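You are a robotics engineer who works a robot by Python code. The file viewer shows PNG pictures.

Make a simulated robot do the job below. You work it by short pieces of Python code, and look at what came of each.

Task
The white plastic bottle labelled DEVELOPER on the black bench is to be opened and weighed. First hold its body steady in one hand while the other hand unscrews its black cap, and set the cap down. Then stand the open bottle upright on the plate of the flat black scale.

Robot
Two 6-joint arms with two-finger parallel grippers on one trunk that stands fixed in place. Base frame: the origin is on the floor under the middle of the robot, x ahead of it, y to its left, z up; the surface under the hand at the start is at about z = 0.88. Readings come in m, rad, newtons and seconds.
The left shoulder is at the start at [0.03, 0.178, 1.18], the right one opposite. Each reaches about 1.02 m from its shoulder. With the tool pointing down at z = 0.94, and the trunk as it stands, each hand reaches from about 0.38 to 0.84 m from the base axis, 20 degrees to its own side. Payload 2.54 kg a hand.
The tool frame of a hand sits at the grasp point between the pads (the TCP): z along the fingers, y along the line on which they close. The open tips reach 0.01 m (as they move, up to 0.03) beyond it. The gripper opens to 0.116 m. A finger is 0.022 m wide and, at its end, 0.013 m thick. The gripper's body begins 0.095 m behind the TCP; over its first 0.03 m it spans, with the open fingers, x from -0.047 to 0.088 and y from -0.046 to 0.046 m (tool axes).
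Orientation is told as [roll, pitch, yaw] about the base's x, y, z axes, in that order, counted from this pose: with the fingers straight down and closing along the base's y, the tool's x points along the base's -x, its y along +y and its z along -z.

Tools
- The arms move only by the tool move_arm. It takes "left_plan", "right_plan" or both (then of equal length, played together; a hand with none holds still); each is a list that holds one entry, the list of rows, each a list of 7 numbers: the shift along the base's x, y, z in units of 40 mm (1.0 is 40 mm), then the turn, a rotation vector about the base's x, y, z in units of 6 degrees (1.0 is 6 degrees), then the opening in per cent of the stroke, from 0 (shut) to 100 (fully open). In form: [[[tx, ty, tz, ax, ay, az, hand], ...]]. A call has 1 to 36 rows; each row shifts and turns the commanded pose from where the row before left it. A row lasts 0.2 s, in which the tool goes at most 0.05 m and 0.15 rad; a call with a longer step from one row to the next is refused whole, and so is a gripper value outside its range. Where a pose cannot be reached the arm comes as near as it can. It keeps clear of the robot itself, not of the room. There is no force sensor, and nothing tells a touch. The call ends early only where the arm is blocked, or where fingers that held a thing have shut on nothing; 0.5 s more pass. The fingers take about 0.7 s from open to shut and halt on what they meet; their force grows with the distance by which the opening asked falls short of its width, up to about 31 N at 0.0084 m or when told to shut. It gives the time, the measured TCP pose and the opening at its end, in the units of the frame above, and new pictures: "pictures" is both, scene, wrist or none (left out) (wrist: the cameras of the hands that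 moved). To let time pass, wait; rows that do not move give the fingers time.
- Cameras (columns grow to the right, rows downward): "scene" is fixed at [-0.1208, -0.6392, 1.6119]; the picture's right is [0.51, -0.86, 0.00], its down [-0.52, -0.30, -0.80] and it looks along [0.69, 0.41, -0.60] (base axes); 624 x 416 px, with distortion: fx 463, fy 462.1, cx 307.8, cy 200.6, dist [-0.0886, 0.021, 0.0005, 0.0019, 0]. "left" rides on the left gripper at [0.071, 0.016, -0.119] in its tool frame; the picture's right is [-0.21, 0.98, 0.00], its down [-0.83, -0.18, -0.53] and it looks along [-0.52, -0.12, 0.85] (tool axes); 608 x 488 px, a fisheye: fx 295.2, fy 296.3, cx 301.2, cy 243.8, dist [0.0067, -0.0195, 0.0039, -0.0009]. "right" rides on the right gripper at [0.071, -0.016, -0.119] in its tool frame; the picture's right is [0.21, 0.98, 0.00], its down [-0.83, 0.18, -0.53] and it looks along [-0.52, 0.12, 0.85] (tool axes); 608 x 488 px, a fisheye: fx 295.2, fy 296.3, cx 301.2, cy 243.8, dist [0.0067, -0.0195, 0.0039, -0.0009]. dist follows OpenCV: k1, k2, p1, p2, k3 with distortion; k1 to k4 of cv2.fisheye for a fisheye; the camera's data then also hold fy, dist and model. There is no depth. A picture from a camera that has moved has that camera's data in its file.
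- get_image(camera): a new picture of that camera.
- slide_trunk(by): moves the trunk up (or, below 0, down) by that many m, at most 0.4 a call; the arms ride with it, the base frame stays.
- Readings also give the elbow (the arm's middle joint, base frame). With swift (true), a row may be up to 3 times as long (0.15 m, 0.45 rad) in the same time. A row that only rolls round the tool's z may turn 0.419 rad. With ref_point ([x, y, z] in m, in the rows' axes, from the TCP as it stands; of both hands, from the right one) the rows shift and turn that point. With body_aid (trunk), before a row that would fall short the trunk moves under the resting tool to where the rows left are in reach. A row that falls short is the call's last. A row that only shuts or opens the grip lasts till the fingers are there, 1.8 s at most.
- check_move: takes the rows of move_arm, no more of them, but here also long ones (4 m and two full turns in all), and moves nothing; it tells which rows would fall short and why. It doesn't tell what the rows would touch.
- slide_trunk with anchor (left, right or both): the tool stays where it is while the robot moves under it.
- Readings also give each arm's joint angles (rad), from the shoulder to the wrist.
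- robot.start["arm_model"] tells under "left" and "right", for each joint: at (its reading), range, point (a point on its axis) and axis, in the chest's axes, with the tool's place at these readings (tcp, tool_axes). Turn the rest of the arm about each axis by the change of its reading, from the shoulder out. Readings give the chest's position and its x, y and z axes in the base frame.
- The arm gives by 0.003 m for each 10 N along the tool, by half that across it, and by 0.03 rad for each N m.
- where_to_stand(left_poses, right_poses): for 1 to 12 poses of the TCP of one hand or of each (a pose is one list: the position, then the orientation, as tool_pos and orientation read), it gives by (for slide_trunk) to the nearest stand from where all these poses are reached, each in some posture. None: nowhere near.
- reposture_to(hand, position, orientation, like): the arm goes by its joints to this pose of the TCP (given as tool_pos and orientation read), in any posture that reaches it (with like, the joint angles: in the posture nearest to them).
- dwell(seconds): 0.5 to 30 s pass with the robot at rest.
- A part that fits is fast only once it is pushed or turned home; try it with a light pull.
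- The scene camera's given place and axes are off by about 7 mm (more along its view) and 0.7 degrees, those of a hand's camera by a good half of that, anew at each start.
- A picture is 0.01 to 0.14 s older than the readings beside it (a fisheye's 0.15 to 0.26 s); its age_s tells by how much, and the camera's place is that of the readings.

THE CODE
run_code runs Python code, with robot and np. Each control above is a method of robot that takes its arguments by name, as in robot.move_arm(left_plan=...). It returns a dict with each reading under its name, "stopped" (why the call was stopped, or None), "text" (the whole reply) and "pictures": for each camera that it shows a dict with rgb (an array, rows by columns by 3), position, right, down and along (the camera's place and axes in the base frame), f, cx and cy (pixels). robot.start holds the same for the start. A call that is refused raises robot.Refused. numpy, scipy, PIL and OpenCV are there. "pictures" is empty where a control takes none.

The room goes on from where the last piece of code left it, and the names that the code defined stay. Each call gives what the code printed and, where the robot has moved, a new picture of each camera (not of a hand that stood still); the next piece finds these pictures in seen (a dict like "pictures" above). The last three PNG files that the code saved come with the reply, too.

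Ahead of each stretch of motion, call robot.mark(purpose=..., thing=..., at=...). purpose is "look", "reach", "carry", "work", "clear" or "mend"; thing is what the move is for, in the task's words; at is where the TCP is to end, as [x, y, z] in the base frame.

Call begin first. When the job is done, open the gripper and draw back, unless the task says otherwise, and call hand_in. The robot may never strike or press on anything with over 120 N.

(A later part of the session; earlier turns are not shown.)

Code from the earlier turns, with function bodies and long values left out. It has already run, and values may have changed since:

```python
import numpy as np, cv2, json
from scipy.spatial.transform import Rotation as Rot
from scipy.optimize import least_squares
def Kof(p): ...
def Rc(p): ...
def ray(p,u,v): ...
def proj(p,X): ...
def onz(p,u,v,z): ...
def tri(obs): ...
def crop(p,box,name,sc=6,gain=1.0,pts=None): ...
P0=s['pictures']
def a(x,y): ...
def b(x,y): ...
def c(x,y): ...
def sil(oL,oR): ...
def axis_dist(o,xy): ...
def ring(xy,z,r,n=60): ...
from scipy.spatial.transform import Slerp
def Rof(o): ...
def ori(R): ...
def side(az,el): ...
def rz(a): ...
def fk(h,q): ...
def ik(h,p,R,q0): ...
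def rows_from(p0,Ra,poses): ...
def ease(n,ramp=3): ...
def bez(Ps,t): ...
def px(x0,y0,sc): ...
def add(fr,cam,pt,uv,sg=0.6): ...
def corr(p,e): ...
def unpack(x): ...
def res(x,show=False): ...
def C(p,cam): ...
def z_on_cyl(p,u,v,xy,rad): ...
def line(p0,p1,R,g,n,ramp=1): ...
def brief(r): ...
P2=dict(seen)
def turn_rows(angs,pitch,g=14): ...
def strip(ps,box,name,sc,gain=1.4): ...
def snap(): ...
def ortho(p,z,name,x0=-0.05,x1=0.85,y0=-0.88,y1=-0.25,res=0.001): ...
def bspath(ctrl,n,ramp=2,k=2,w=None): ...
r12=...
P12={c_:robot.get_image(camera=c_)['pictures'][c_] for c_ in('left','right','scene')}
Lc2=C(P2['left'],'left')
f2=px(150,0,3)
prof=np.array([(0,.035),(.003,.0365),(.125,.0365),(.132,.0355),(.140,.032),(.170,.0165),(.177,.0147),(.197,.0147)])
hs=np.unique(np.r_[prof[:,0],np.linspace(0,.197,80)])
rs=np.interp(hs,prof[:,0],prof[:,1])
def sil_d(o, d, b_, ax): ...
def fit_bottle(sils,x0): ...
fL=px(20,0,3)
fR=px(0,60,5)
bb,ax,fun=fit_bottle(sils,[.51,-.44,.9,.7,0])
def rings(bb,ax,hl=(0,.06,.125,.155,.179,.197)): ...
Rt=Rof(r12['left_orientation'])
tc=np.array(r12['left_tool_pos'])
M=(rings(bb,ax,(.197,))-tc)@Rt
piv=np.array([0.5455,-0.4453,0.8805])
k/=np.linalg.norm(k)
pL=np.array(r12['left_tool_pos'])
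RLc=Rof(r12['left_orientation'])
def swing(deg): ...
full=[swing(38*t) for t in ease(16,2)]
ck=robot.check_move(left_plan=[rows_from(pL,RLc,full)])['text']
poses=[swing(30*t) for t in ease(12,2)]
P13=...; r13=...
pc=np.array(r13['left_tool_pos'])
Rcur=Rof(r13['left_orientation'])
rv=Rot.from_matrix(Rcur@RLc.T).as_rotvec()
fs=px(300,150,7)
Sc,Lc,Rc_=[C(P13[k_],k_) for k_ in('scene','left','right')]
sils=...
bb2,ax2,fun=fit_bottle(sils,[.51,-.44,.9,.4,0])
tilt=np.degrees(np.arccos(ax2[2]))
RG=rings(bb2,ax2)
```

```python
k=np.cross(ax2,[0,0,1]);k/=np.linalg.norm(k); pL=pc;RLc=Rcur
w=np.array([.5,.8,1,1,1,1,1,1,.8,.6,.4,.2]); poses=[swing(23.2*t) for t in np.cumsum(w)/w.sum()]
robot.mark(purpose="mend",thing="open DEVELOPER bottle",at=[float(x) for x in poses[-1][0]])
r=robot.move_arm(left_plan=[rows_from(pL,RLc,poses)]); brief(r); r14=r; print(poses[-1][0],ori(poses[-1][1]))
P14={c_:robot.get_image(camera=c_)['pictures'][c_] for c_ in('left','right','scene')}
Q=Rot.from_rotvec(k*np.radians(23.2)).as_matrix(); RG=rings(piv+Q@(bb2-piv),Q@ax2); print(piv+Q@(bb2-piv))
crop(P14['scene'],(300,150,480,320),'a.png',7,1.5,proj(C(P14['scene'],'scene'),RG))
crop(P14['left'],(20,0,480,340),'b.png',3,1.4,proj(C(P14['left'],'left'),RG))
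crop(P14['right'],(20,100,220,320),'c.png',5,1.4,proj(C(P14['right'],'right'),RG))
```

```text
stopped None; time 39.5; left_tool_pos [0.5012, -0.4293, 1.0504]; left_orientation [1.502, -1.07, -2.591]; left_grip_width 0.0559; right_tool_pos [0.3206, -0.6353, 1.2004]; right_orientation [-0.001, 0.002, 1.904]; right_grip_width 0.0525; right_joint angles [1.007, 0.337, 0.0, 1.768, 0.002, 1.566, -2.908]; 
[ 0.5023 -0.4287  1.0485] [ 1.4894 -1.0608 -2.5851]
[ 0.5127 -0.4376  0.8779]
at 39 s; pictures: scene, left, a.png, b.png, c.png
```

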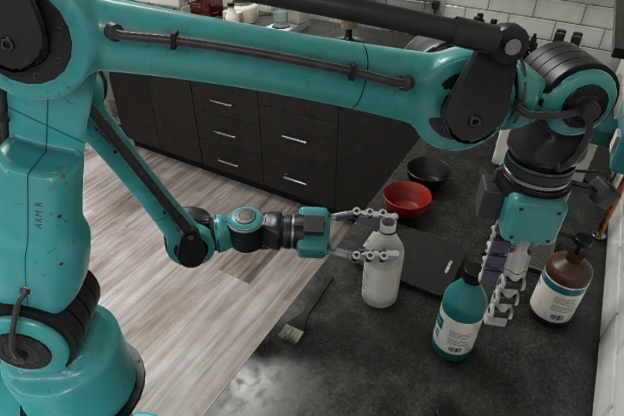

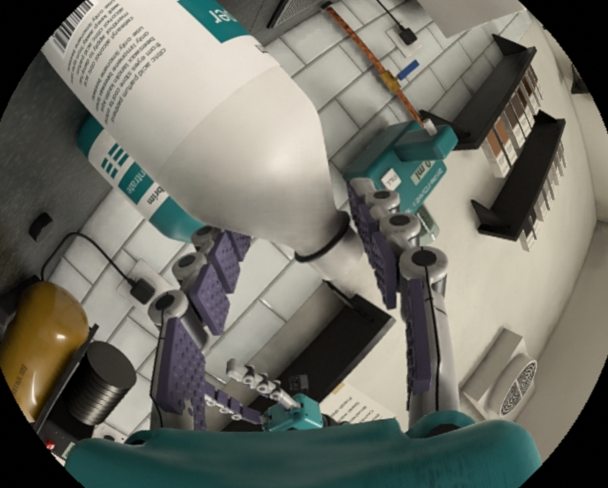

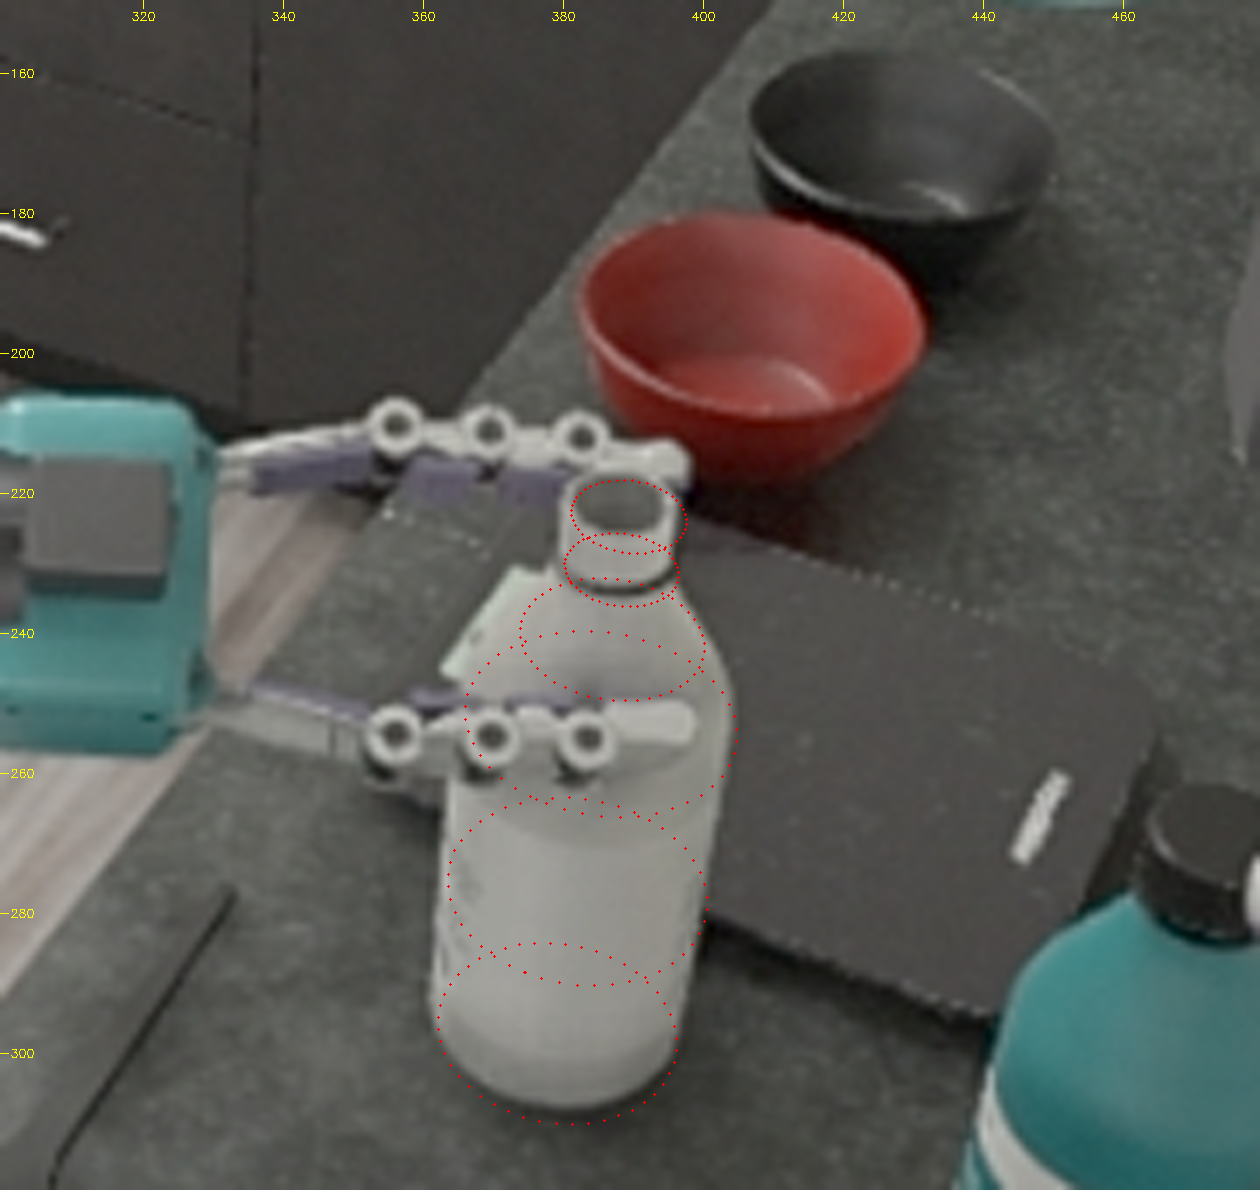

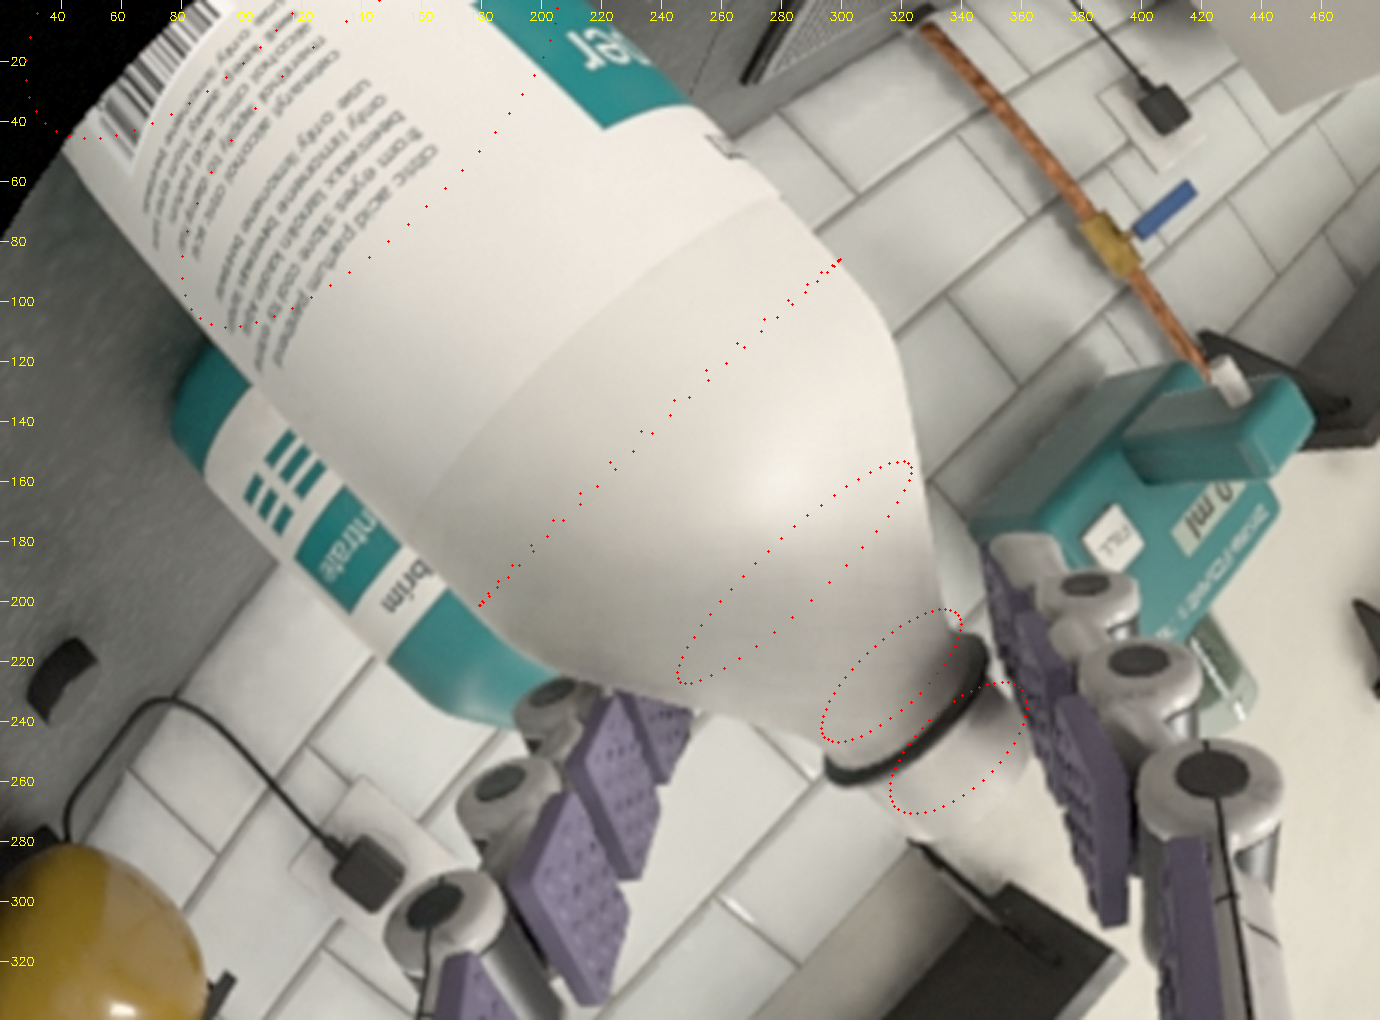

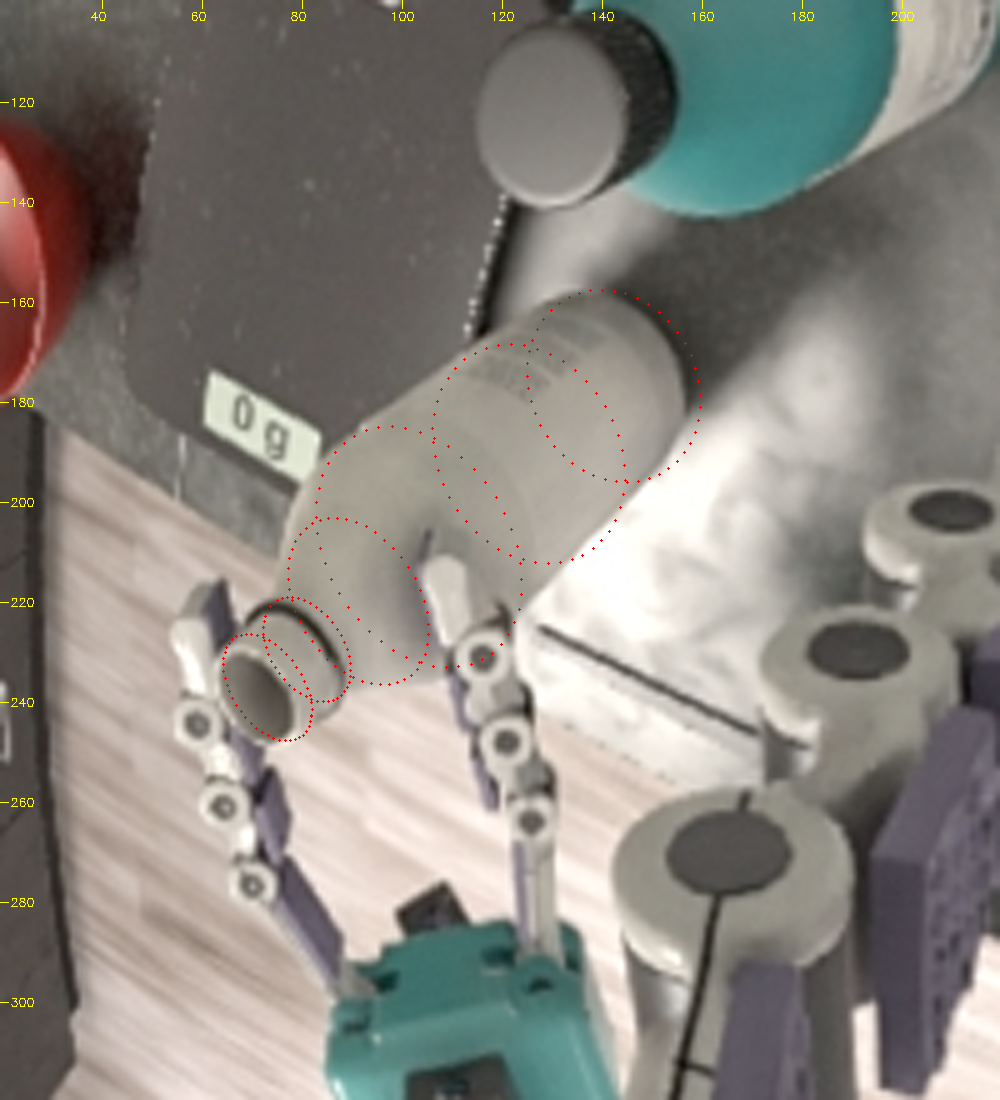

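```python
Sc,Lc,Rc_=[C(P14[k_],k_) for k_ in('scene','left','right')]
fR=px(20,100,5)
sils=[(Sc,*fs(*o)) for o in[(432,1000),(440,880),(447,790),(735,720),(718,830),(700,930),(683,1030),(560,1107),(480,1085),(640,1085),(677,515),(562,505),(618,473)]]
sils+=[(Lc,*fL(*o)) for o in[(65,160),(215,340),(300,440),(425,570),(530,662),(700,708),(800,740),(1027,730),(935,570),(912,430),(870,295),(782,200),(695,108),(590,5)]]
sils+=[(Rc_,*fR(*o)) for o in[(283,550),(350,430),(480,340),(683,400),(630,485),(560,575),(400,685)]]
bb3,ax3,fun=fit_bottle(sils,[.51,-.44,.88,0.01,0.01]); print(bb3,ax3,np.degrees(np.arccos(ax3[2])),np.abs(fun).max())
B2=(bb3+ax3*.1)[:2]; print(B2)
RL2=side(-68,22); G2=np.r_[B2,0.968]-0.001*RL2[:,2]
pc=np.array(r14['left_tool_pos']);Rcur=Rof(r14['left_orientation'])
pc=(pc+poses[-1][0])/2; Rcur=poses[-1][1]
sl=Slerp([0,1],Rot.from_matrix([Rcur,RL2]))
regrip=[(pc,Rcur,100)]
Ts=ease(8,1)
for t in Ts:
    u=min(1,t*1.35); Q=sl(u).as_matrix()
    P=np.r_[pc[:2]*(1-u)+G2[:2]*u, pc[2]+(G2[2]-pc[2])*t**1.4]; regrip.append((P,Q,100))
fing=np.array([[x,y,z] for x in(-.011,0,.011) for y in(-.058,.058) for z in np.linspace(-.065,.01,12)])
body=np.array([[x,y,-.095] for x in np.linspace(-.047,.088,12) for y in np.linspace(-.046,.046,7)])
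def clr(Pts,xy,z0):
    h=Pts[:,2]-z0; r_=np.linalg.norm(Pts[:,:2]-xy,axis=1); return np.min(np.hypot(r_[:,None]-rs[None],h[:,None]-hs[None]))
for P,Q,g in regrip: print(P,round(clr(P+fing@Q.T,B2,.881),4),round(clr(P+body@Q.T,B2,.881),4),round((P+body@Q.T)[:,2].min(),3))
print(robot.check_move(left_plan=[rows_from(pc,Rcur,regrip)])['text'])
```

```text
[ 0.5159 -0.4355  0.8819] [-0.0336 -0.0107  0.9994] 2.020532163738603 0.005279076269254147
[ 0.5126 -0.4366]
[ 0.5018 -0.429   1.0494] 0.0155 0.0721 0.954
[ 0.5028 -0.4296  1.0474] 0.0166 0.0724 0.956
[ 0.5048 -0.4309  1.0401] 0.0182 0.0725 0.956
[ 0.5068 -0.4322  1.0303] 0.0197 0.0704 0.955
[ 0.5088 -0.4335  1.0187] 0.0208 0.0666 0.954
[ 0.5108 -0.4348  1.0058] 0.0207 0.0613 0.952
[ 0.5122 -0.4357  0.9916] 0.0215 0.055 0.946
[ 0.5122 -0.4357  0.9764] 0.0215 0.0492 0.93
[ 0.5122 -0.4357  0.9684] 0.0215 0.0464 0.922
every row is in reach
at 39 s; pictures: scene
```

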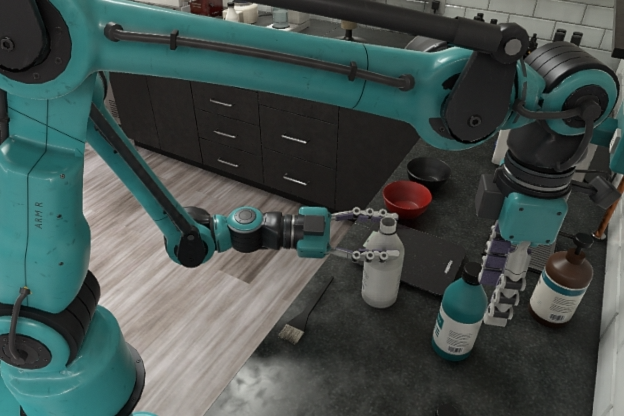

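```python
robot.mark(purpose="mend",thing="body of the open DEVELOPER bottle",at=[float(x) for x in G2])
regrip[-1]=(regrip[-1][0],regrip[-1][1],85)
r=robot.move_arm(left_plan=[rows_from(pc,Rcur,regrip)]); brief(r); r15=r
def snap3(): return {c_:robot.get_image(camera=c_)['pictures'][c_] for c_ in('left','right','scene')}
P15=snap3(); RG=rings(np.r_[B2,.882],np.array([0,0,1.]))
crop(P15['scene'],(300,170,480,330),'a.png',6,1.5,proj(C(P15['scene'],'scene'),RG))
crop(P15['left'],(120,0,480,450),'b.png',3,1.4,proj(C(P15['left'],'left'),RG))
```

```text
stopped None; time 42.6; left_tool_pos [0.5129, -0.4365, 0.9681]; left_orientation [-0.004, -1.189, -1.179]; left_grip_width 0.099; right_tool_pos [0.3209, -0.6354, 1.2003]; right_orientation [-0.001, 0.002, 1.904]; right_grip_width 0.0525; right_joint angles [1.007, 0.335, 0.0, 1.768, 0.002, 1.566, -2.909];
at 43 s; pictures: scene, left, a.png, b.png
```

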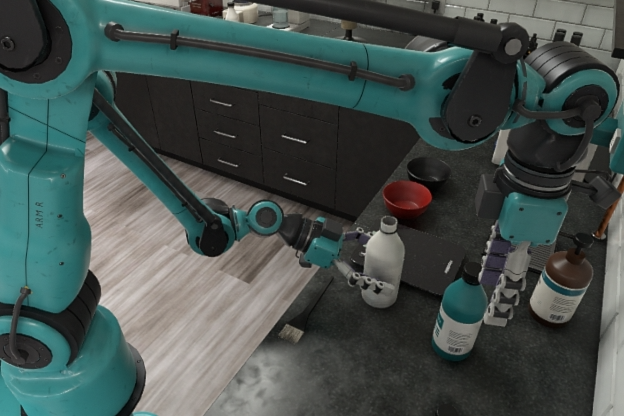

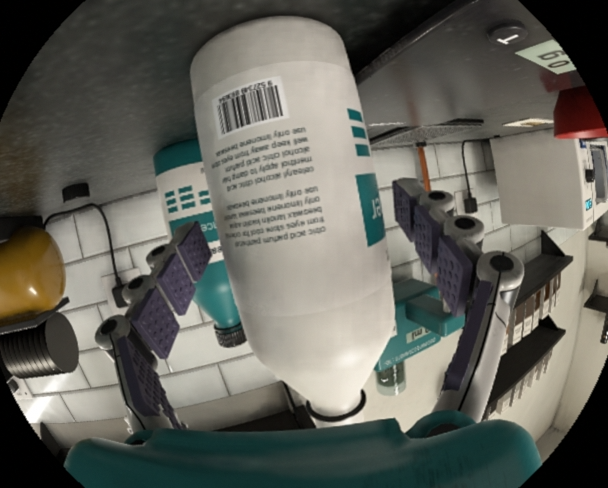

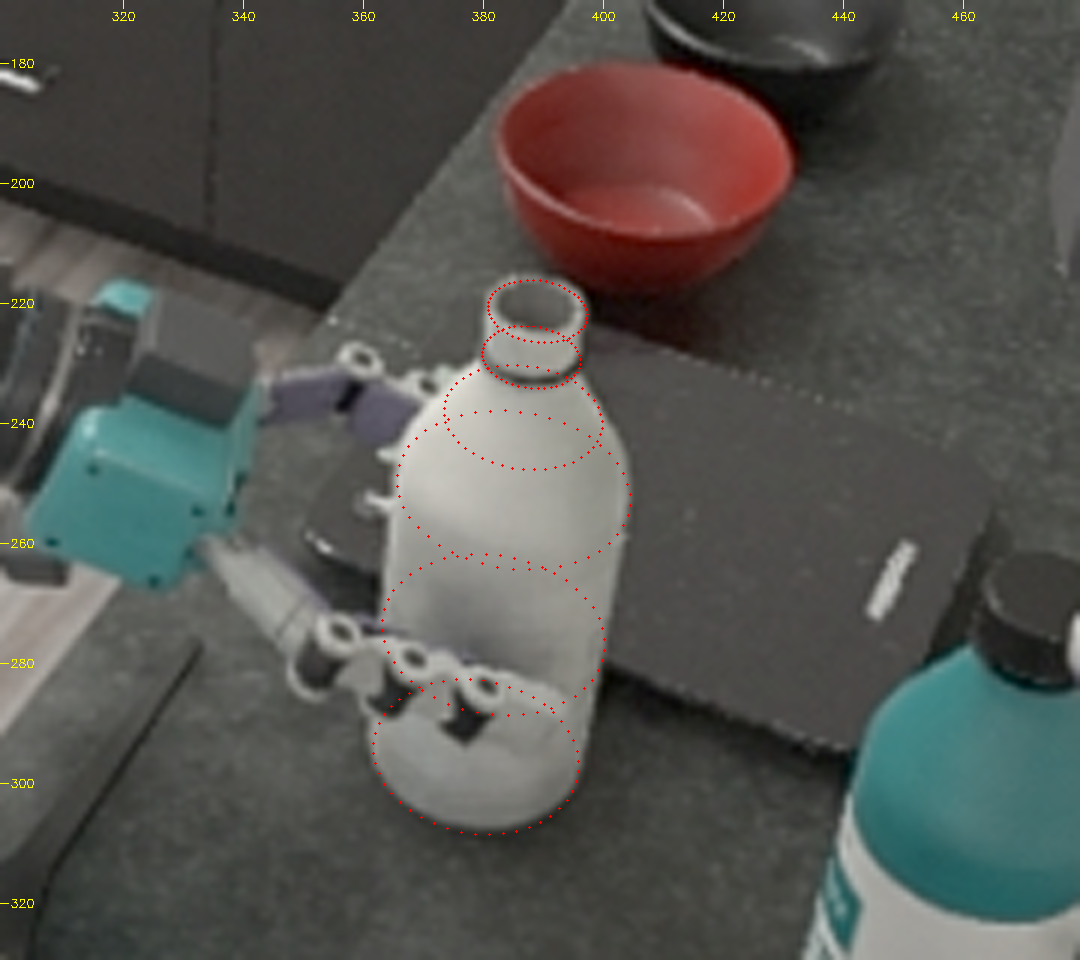

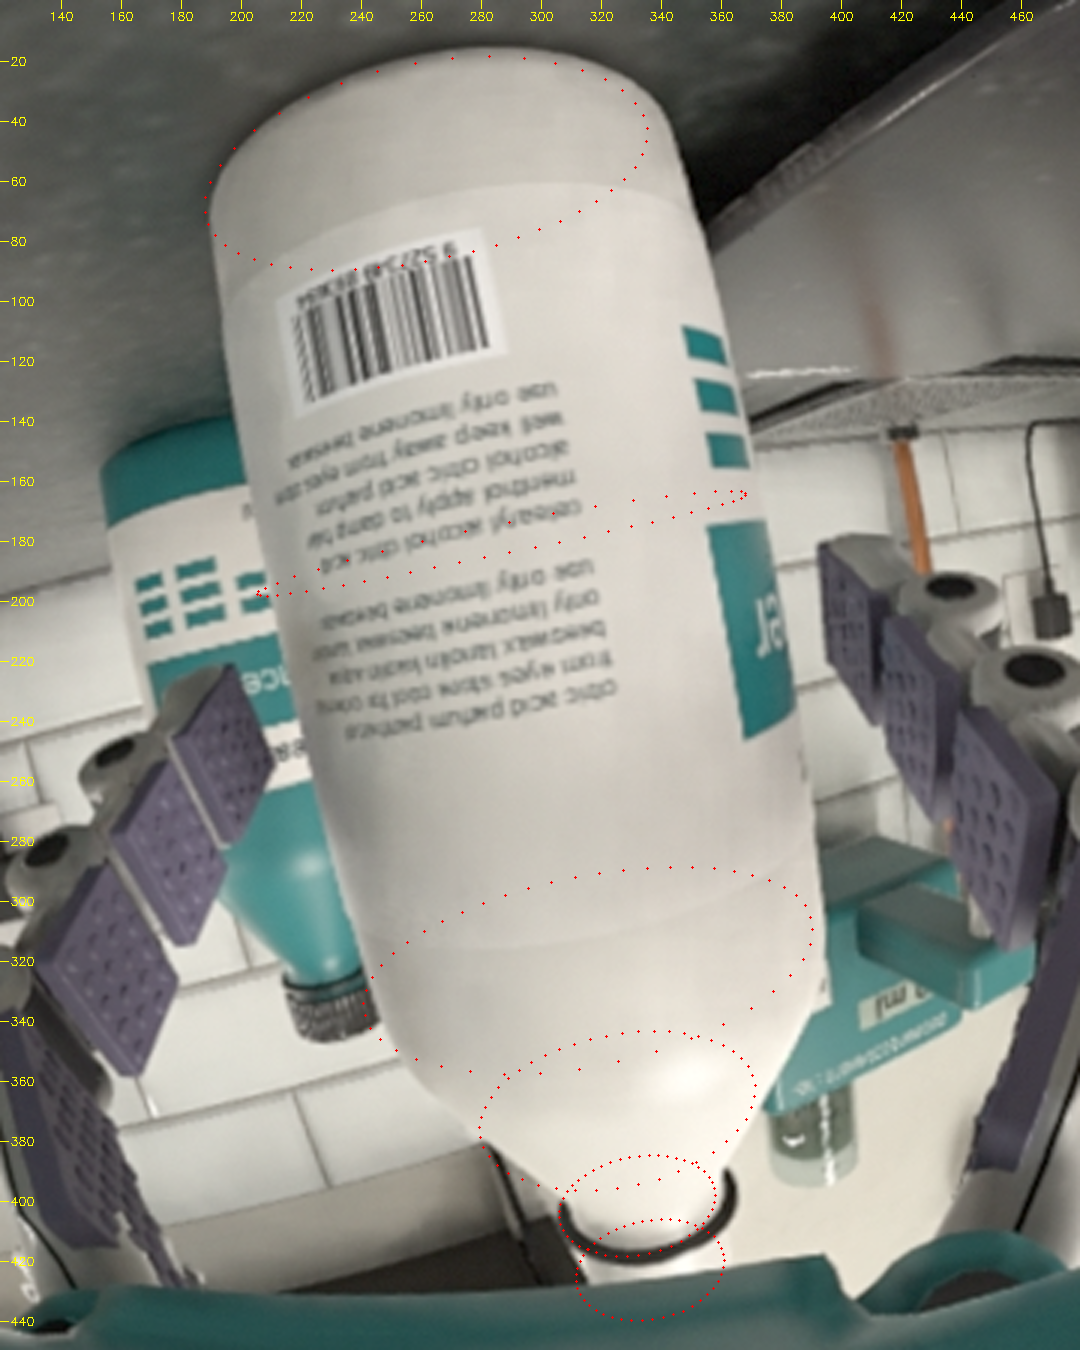

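```python
sh=0.0015*RL2[:,1]
r=robot.move_arm(left_plan=[[[float(sh[0]/.04),float(sh[1]/.04),0,0,0,0,68],[0,0,0,0,0,0,0]]]); brief(r); r16=r
P16=snap3()
G2c=G2+sh
robot.mark(purpose="carry",thing="open DEVELOPER bottle",at=[float(x) for x in G2c+[0,0,.036]])
r=robot.move_arm(left_plan=[rows_from(G2c,RL2,line(G2c,G2c+[0,0,.036],RL2,0,5,2))]); brief(r); r17=r
P17=snap3()
strip([P16['left'],P17['left']],(120,0,480,450),'a.png',2)
strip([P16['scene'],P17['scene']],(300,170,440,330),'b.png',5)
def slip(p,q):
    g=lambda x:cv2.cvtColor(np.array(x['rgb']),cv2.COLOR_RGB2GRAY)
    A=g(p);Bq=g(q);m=cv2.matchTemplate(Bq[20:300,180:380],A[130:245,230:330],cv2.TM_CCOEFF_NORMED);_,mv,_,ml=cv2.minMaxLoc(m);return ml[0]-50,ml[1]-110,round(mv,3)
print(slip(P16['left'],P17['left']))
```

```text
stopped None; time 43.8; left_tool_pos [0.5132, -0.4362, 0.9687]; left_orientation [-0.001, -1.183, -1.185]; left_grip_width 0.0697; right_tool_pos [0.3208, -0.6355, 1.2002]; right_orientation [-0.001, 0.002, 1.904]; right_grip_width 0.0525; right_joint angles [1.007, 0.335, 0.0, 1.768, 0.002, 1.566, -2.909]; 
stopped None; time 45.5; left_tool_pos [0.5146, -0.4359, 1.0041]; left_orientation [0.013, -1.185, -1.196]; left_grip_width 0.0697; right_tool_pos [0.3211, -0.6356, 1.2001]; right_orientation [-0.001, 0.002, 1.904]; right_grip_width 0.0525; right_joint angles [1.007, 0.335, 0.0, 1.768, 0.002, 1.566, -2.909]; 
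(0, 0, 0.995)
at 45 s; pictures: scene, left, a.png, b.png
```

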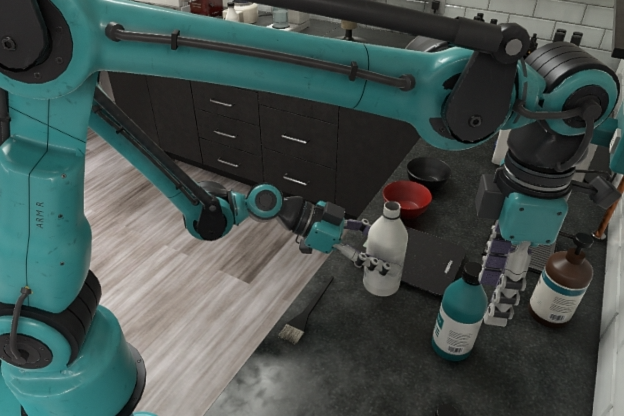

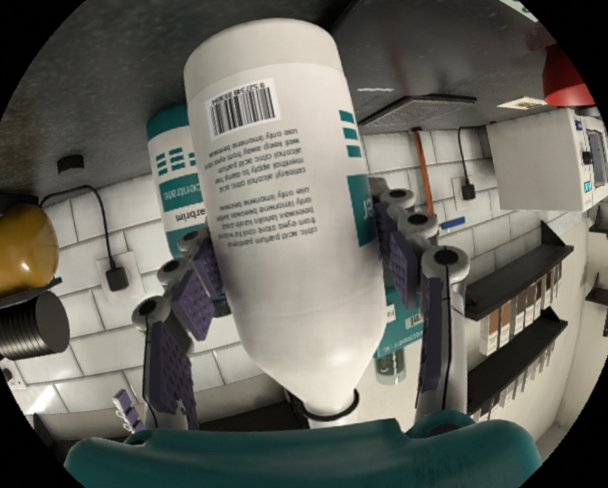

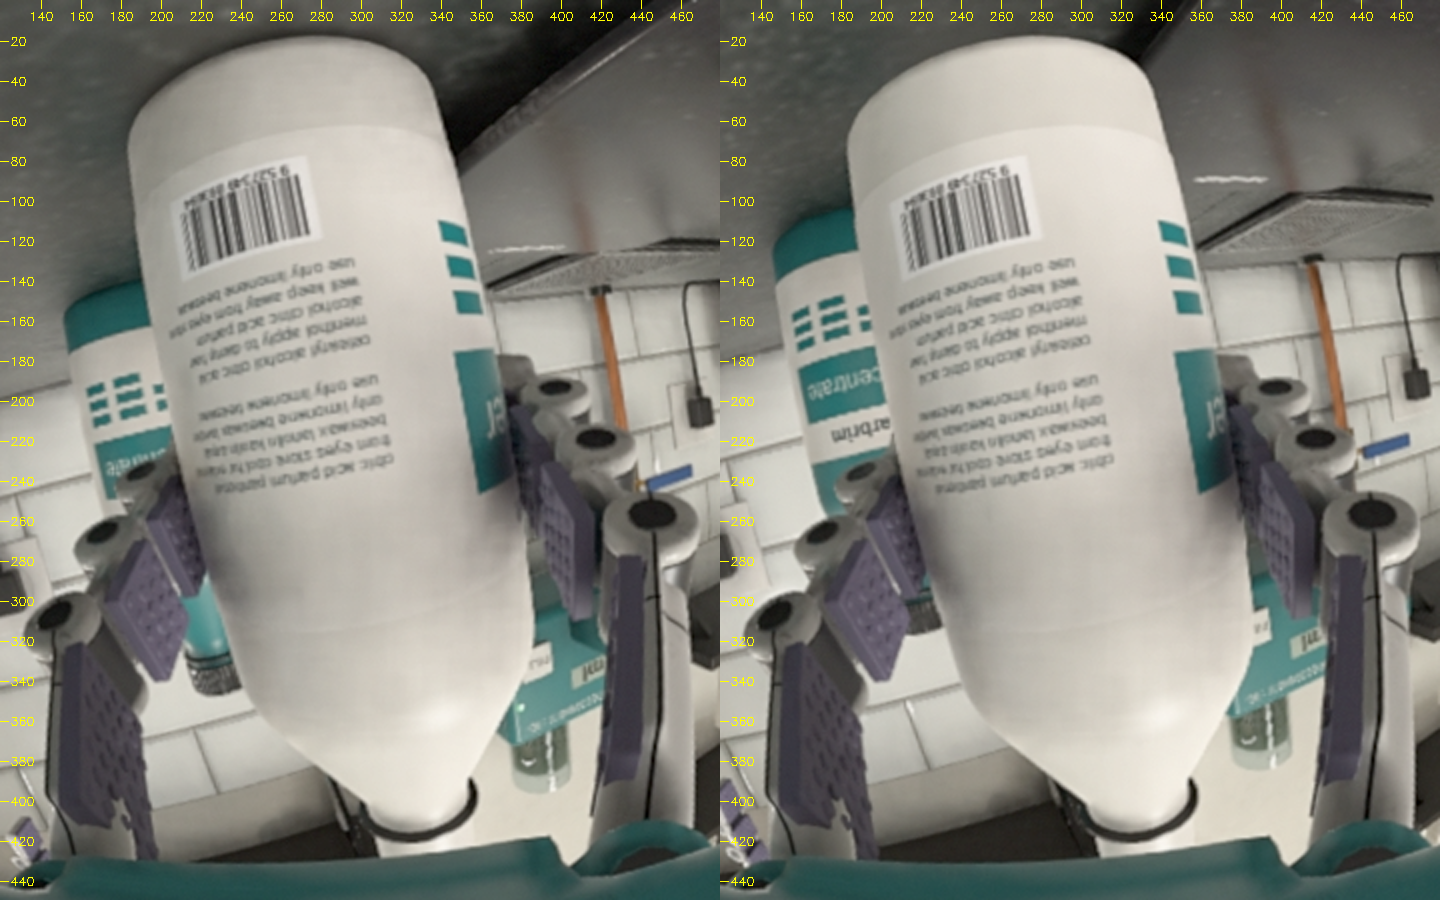

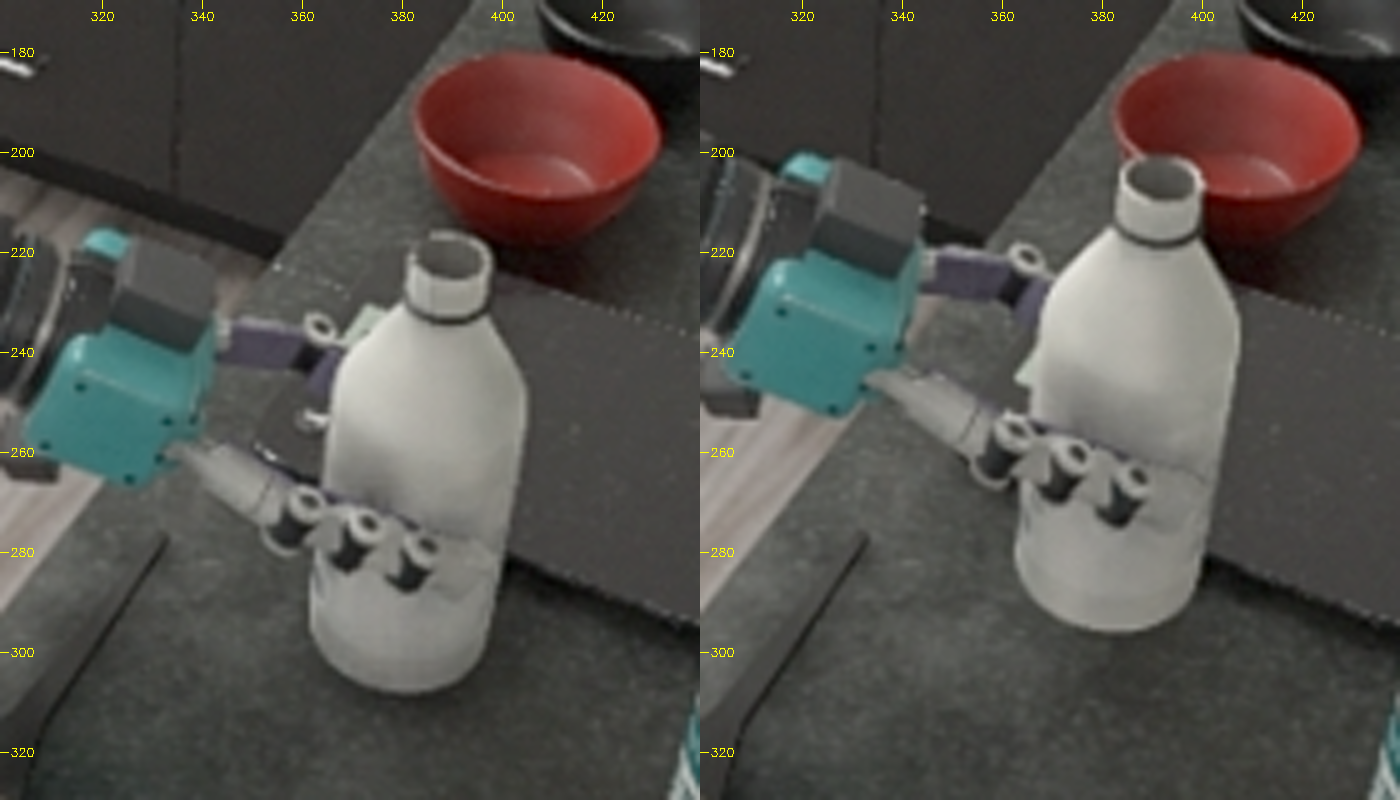

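```python
p0=G2c+[0,0,.036]; dst=np.array([0.646,-0.456,0.9875])
path=bspath([p0,[.58,-.446,1.008],dst+[0,0,.019],dst],0,w=[.4,.7,1,1,1,1,1,1,.8,.6,.4,.25,.12]); print(path)
rl=rows_from(p0,RL2,[(p,RL2,0) for p in path])
ck=robot.check_move(left_plan=[rl])['text'];print(ck)
if ck.startswith('every'):
    robot.mark(purpose="carry",thing="open DEVELOPER bottle",at=[float(x) for x in dst])
    r=robot.move_arm(left_plan=[rl]); brief(r); r18=r
    P18=snap3(); print(slip(P16['left'],P18['left']))
    crop(P18['scene'],(320,150,480,320),'a.png',6,1.5)
    crop(P18['right'],(0,60,200,280),'c.png',5,1.4)
```

```text
[[ 0.5197 -0.4362  1.0047]
 [ 0.5305 -0.4379  1.0053]
 [ 0.5458 -0.4404  1.006 ]
 [ 0.5611 -0.4429  1.0066]
 [ 0.5765 -0.4453  1.007 ]
 [ 0.5918 -0.4477  1.0073]
 [ 0.6072 -0.4501  1.0073]
 [ 0.6225 -0.4524  1.0066]
 [ 0.6344 -0.4542  1.0036]
 [ 0.642  -0.4554  0.9985]
 [ 0.6451 -0.4559  0.9932]
 [ 0.6459 -0.456   0.9894]
 [ 0.646  -0.456   0.9875]]
every row is in reach
stopped None; time 48.8; left_tool_pos [0.6455, -0.4569, 0.9877]; left_orientation [0.012, -1.184, -1.196]; left_grip_width 0.0697; right_tool_pos [0.3209, -0.6357, 1.2006]; right_orientation [-0.001, 0.002, 1.904]; right_grip_width 0.0525; right_joint angles [1.007, 0.333, 0.0, 1.768, 0.002, 1.566, -2.909]; 
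(0, 0, 0.991)
at 49 s; pictures: scene, left, a.png, c.png
```

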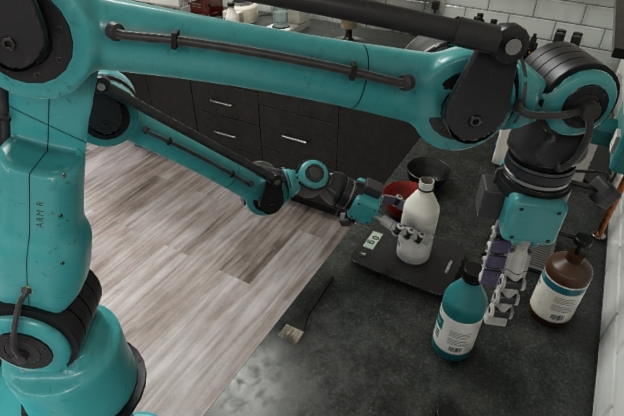

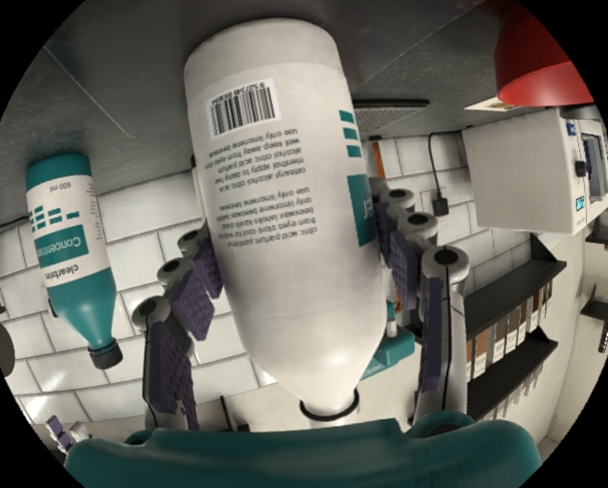

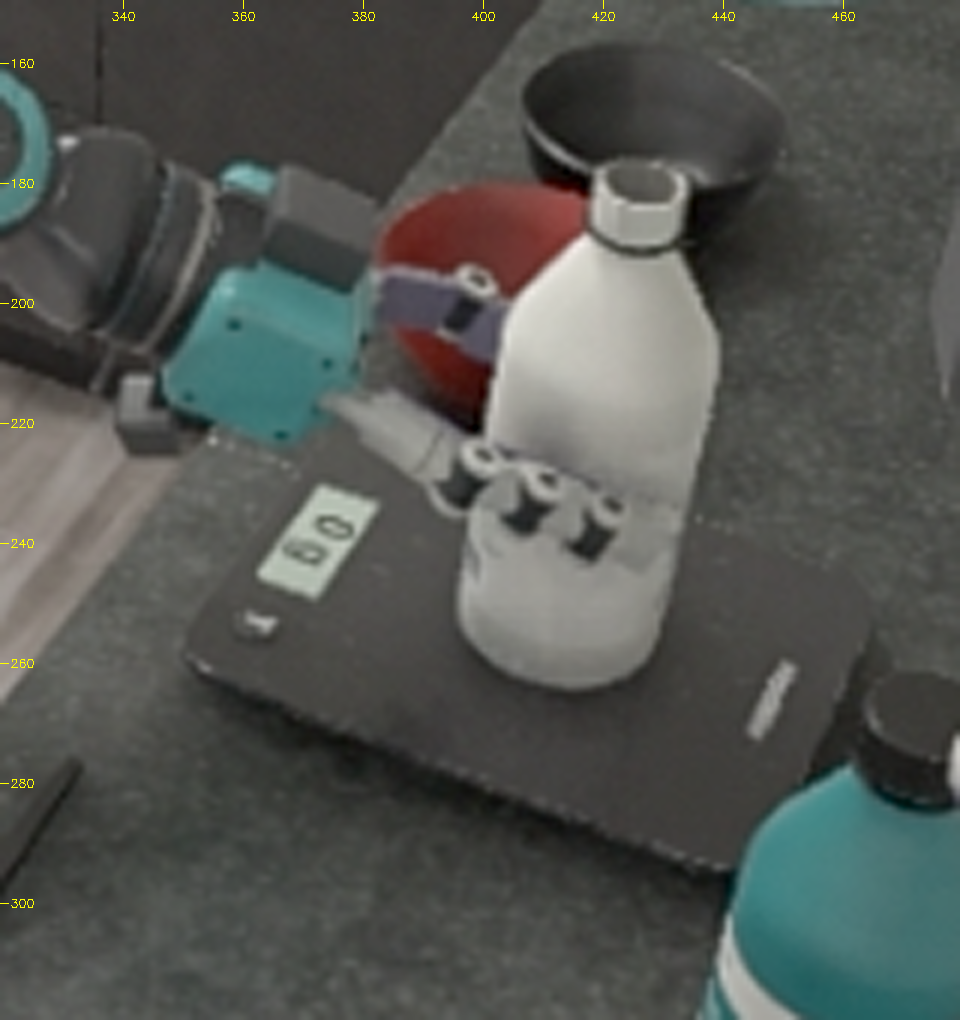

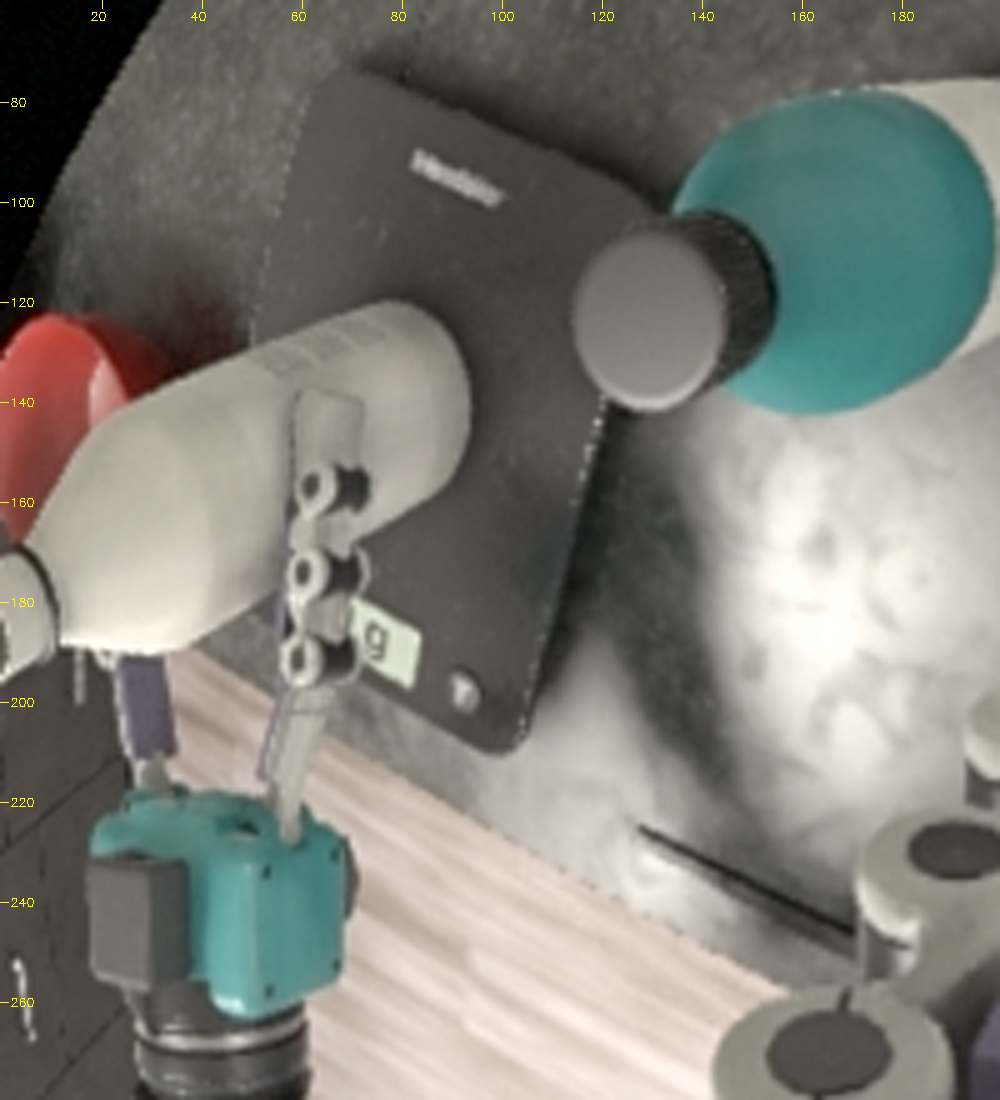

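```python
Sc=C(P18['scene'],'scene')
print(tri([(C(P15['left'],'left'),386,123.5),(C(P17['left'],'left'),375,89.5),(Sc,448.2,266.2),(C(P18['right'],'right'),91,95)]))
print(tri([(C(P15['left'],'left'),508,35),(Sc,362.3,253.4),(C(P18['right'],'right'),92.5,197.5)]))
g=robot.get_image(camera='scene')['pictures']['scene']; crop(g,(340,215,440,290),'a.png',6,1.3)
crop(P18['left'],(160,0,380,130),'b.png',5,1.6)
```

```text
(array([ 0.6472, -0.5392,  0.899 ]), [0.0019, 0.0017, 0.001, 0.0006])
(array([ 0.5916, -0.3622,  0.8986]), [0.0003, 0.0016, 0.0014])
at 49 s; pictures: a.png, b.png
```

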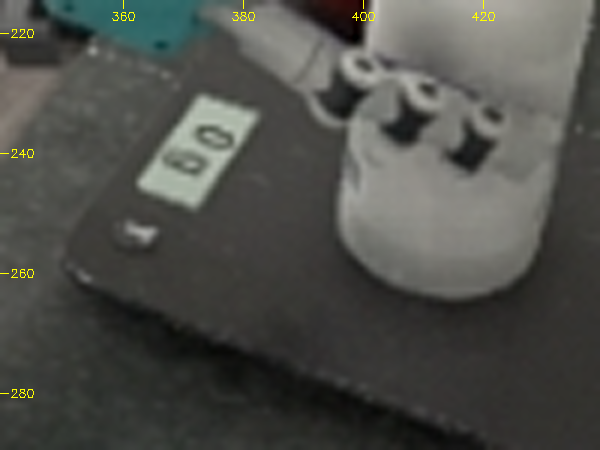

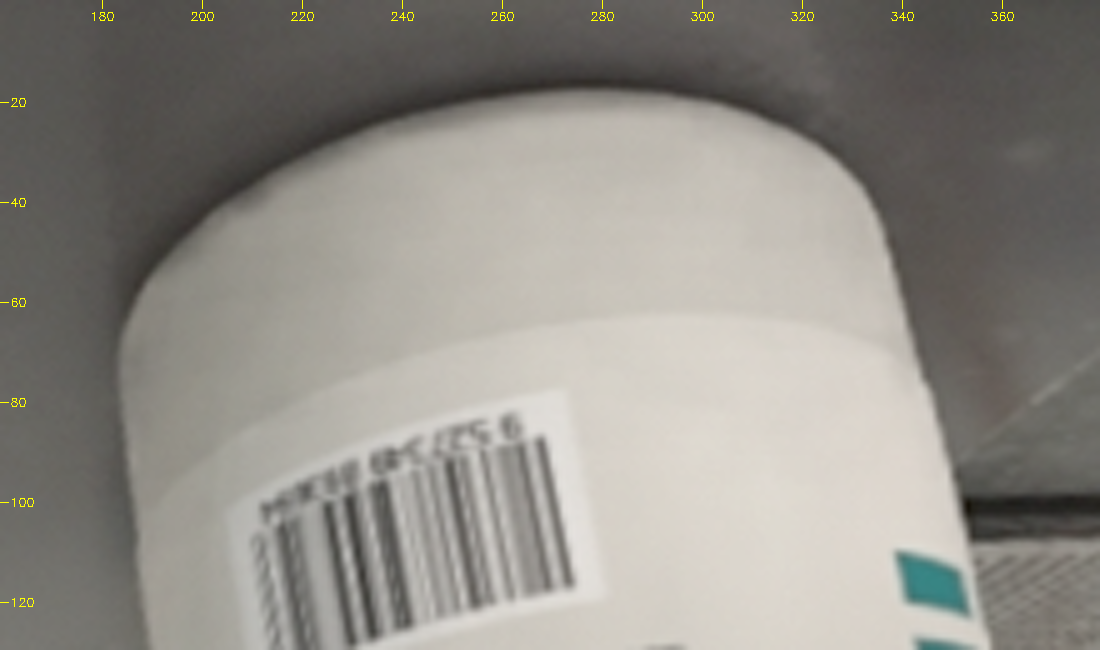

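```python
dst=dst-[0,0,.003]
robot.mark(purpose="carry",thing="open DEVELOPER bottle",at=[float(x) for x in dst])
r=robot.move_arm(left_plan=[[[0,0,-.045,0,0,0,0],[0,0,-.03,0,0,0,0]]]); brief(r); r19=r
P19=snap3(); print(slip(P16['left'],P19['left']))
crop(P19['scene'],(340,215,440,290),'a.png',6,1.3)
```

```text
stopped None; time 49.8; left_tool_pos [0.6461, -0.4566, 0.986]; left_orientation [-0.008, -1.188, -1.177]; left_grip_width 0.0697; right_tool_pos [0.3205, -0.6355, 1.2008]; right_orientation [-0.001, 0.002, 1.904]; right_grip_width 0.0525; right_joint angles [1.007, 0.335, 0.0, 1.768, 0.002, 1.566, -2.909]; 
(0, 0, 0.99)
at 50 s; pictures: scene, a.png
```

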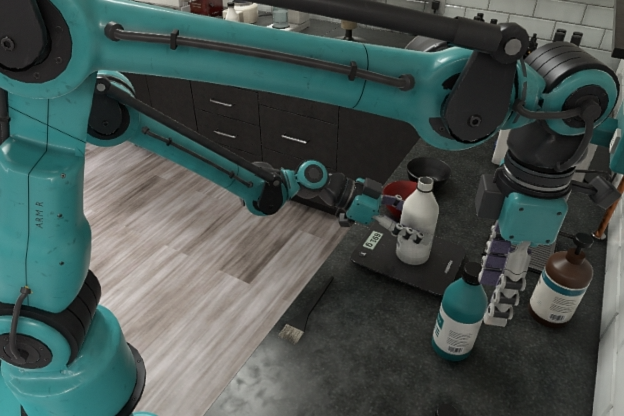

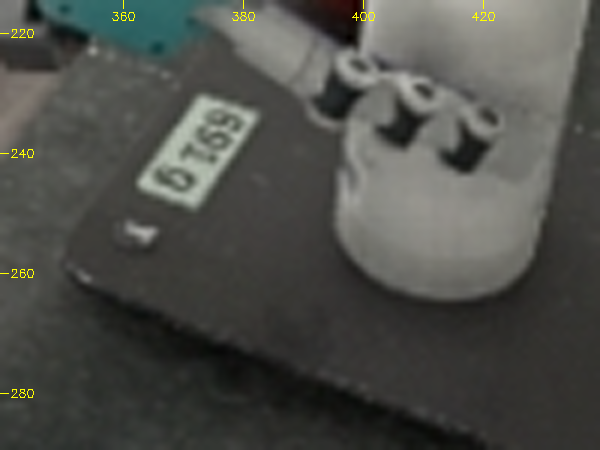

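```python
back=dst-0.15*RL2[:,2]+[0,0,.02]
rl=rows_from(dst,RL2,[(dst,RL2,95)]+line(dst,back,RL2,95,7,2))
ck=robot.check_move(left_plan=[rl])['text'];print(ck)
if ck.startswith('every'):
    robot.mark(purpose="clear",thing="open DEVELOPER bottle",at=[float(x) for x in back])
    r=robot.move_arm(left_plan=[rl]); brief(r); r20=r
    P20=snap3()
    strip([P0['scene'],P20['scene']],(260,140,624,416),'a.png',3,1.5)
    crop(P20['right'],(0,30,360,300),'b.png',4,1.5)
```

```text
every row is in reach
stopped None; time 52.3; left_tool_pos [0.5942, -0.3273, 1.06]; left_orientation [0.005, -1.187, -1.189]; left_grip_width 0.1106; right_tool_pos [0.3207, -0.6356, 1.2007]; right_orientation [-0.001, 0.002, 1.904]; right_grip_width 0.0525; right_joint angles [1.007, 0.337, 0.0, 1.768, 0.002, 1.567, -2.909];
at 52 s; pictures: scene, left, b.png
```

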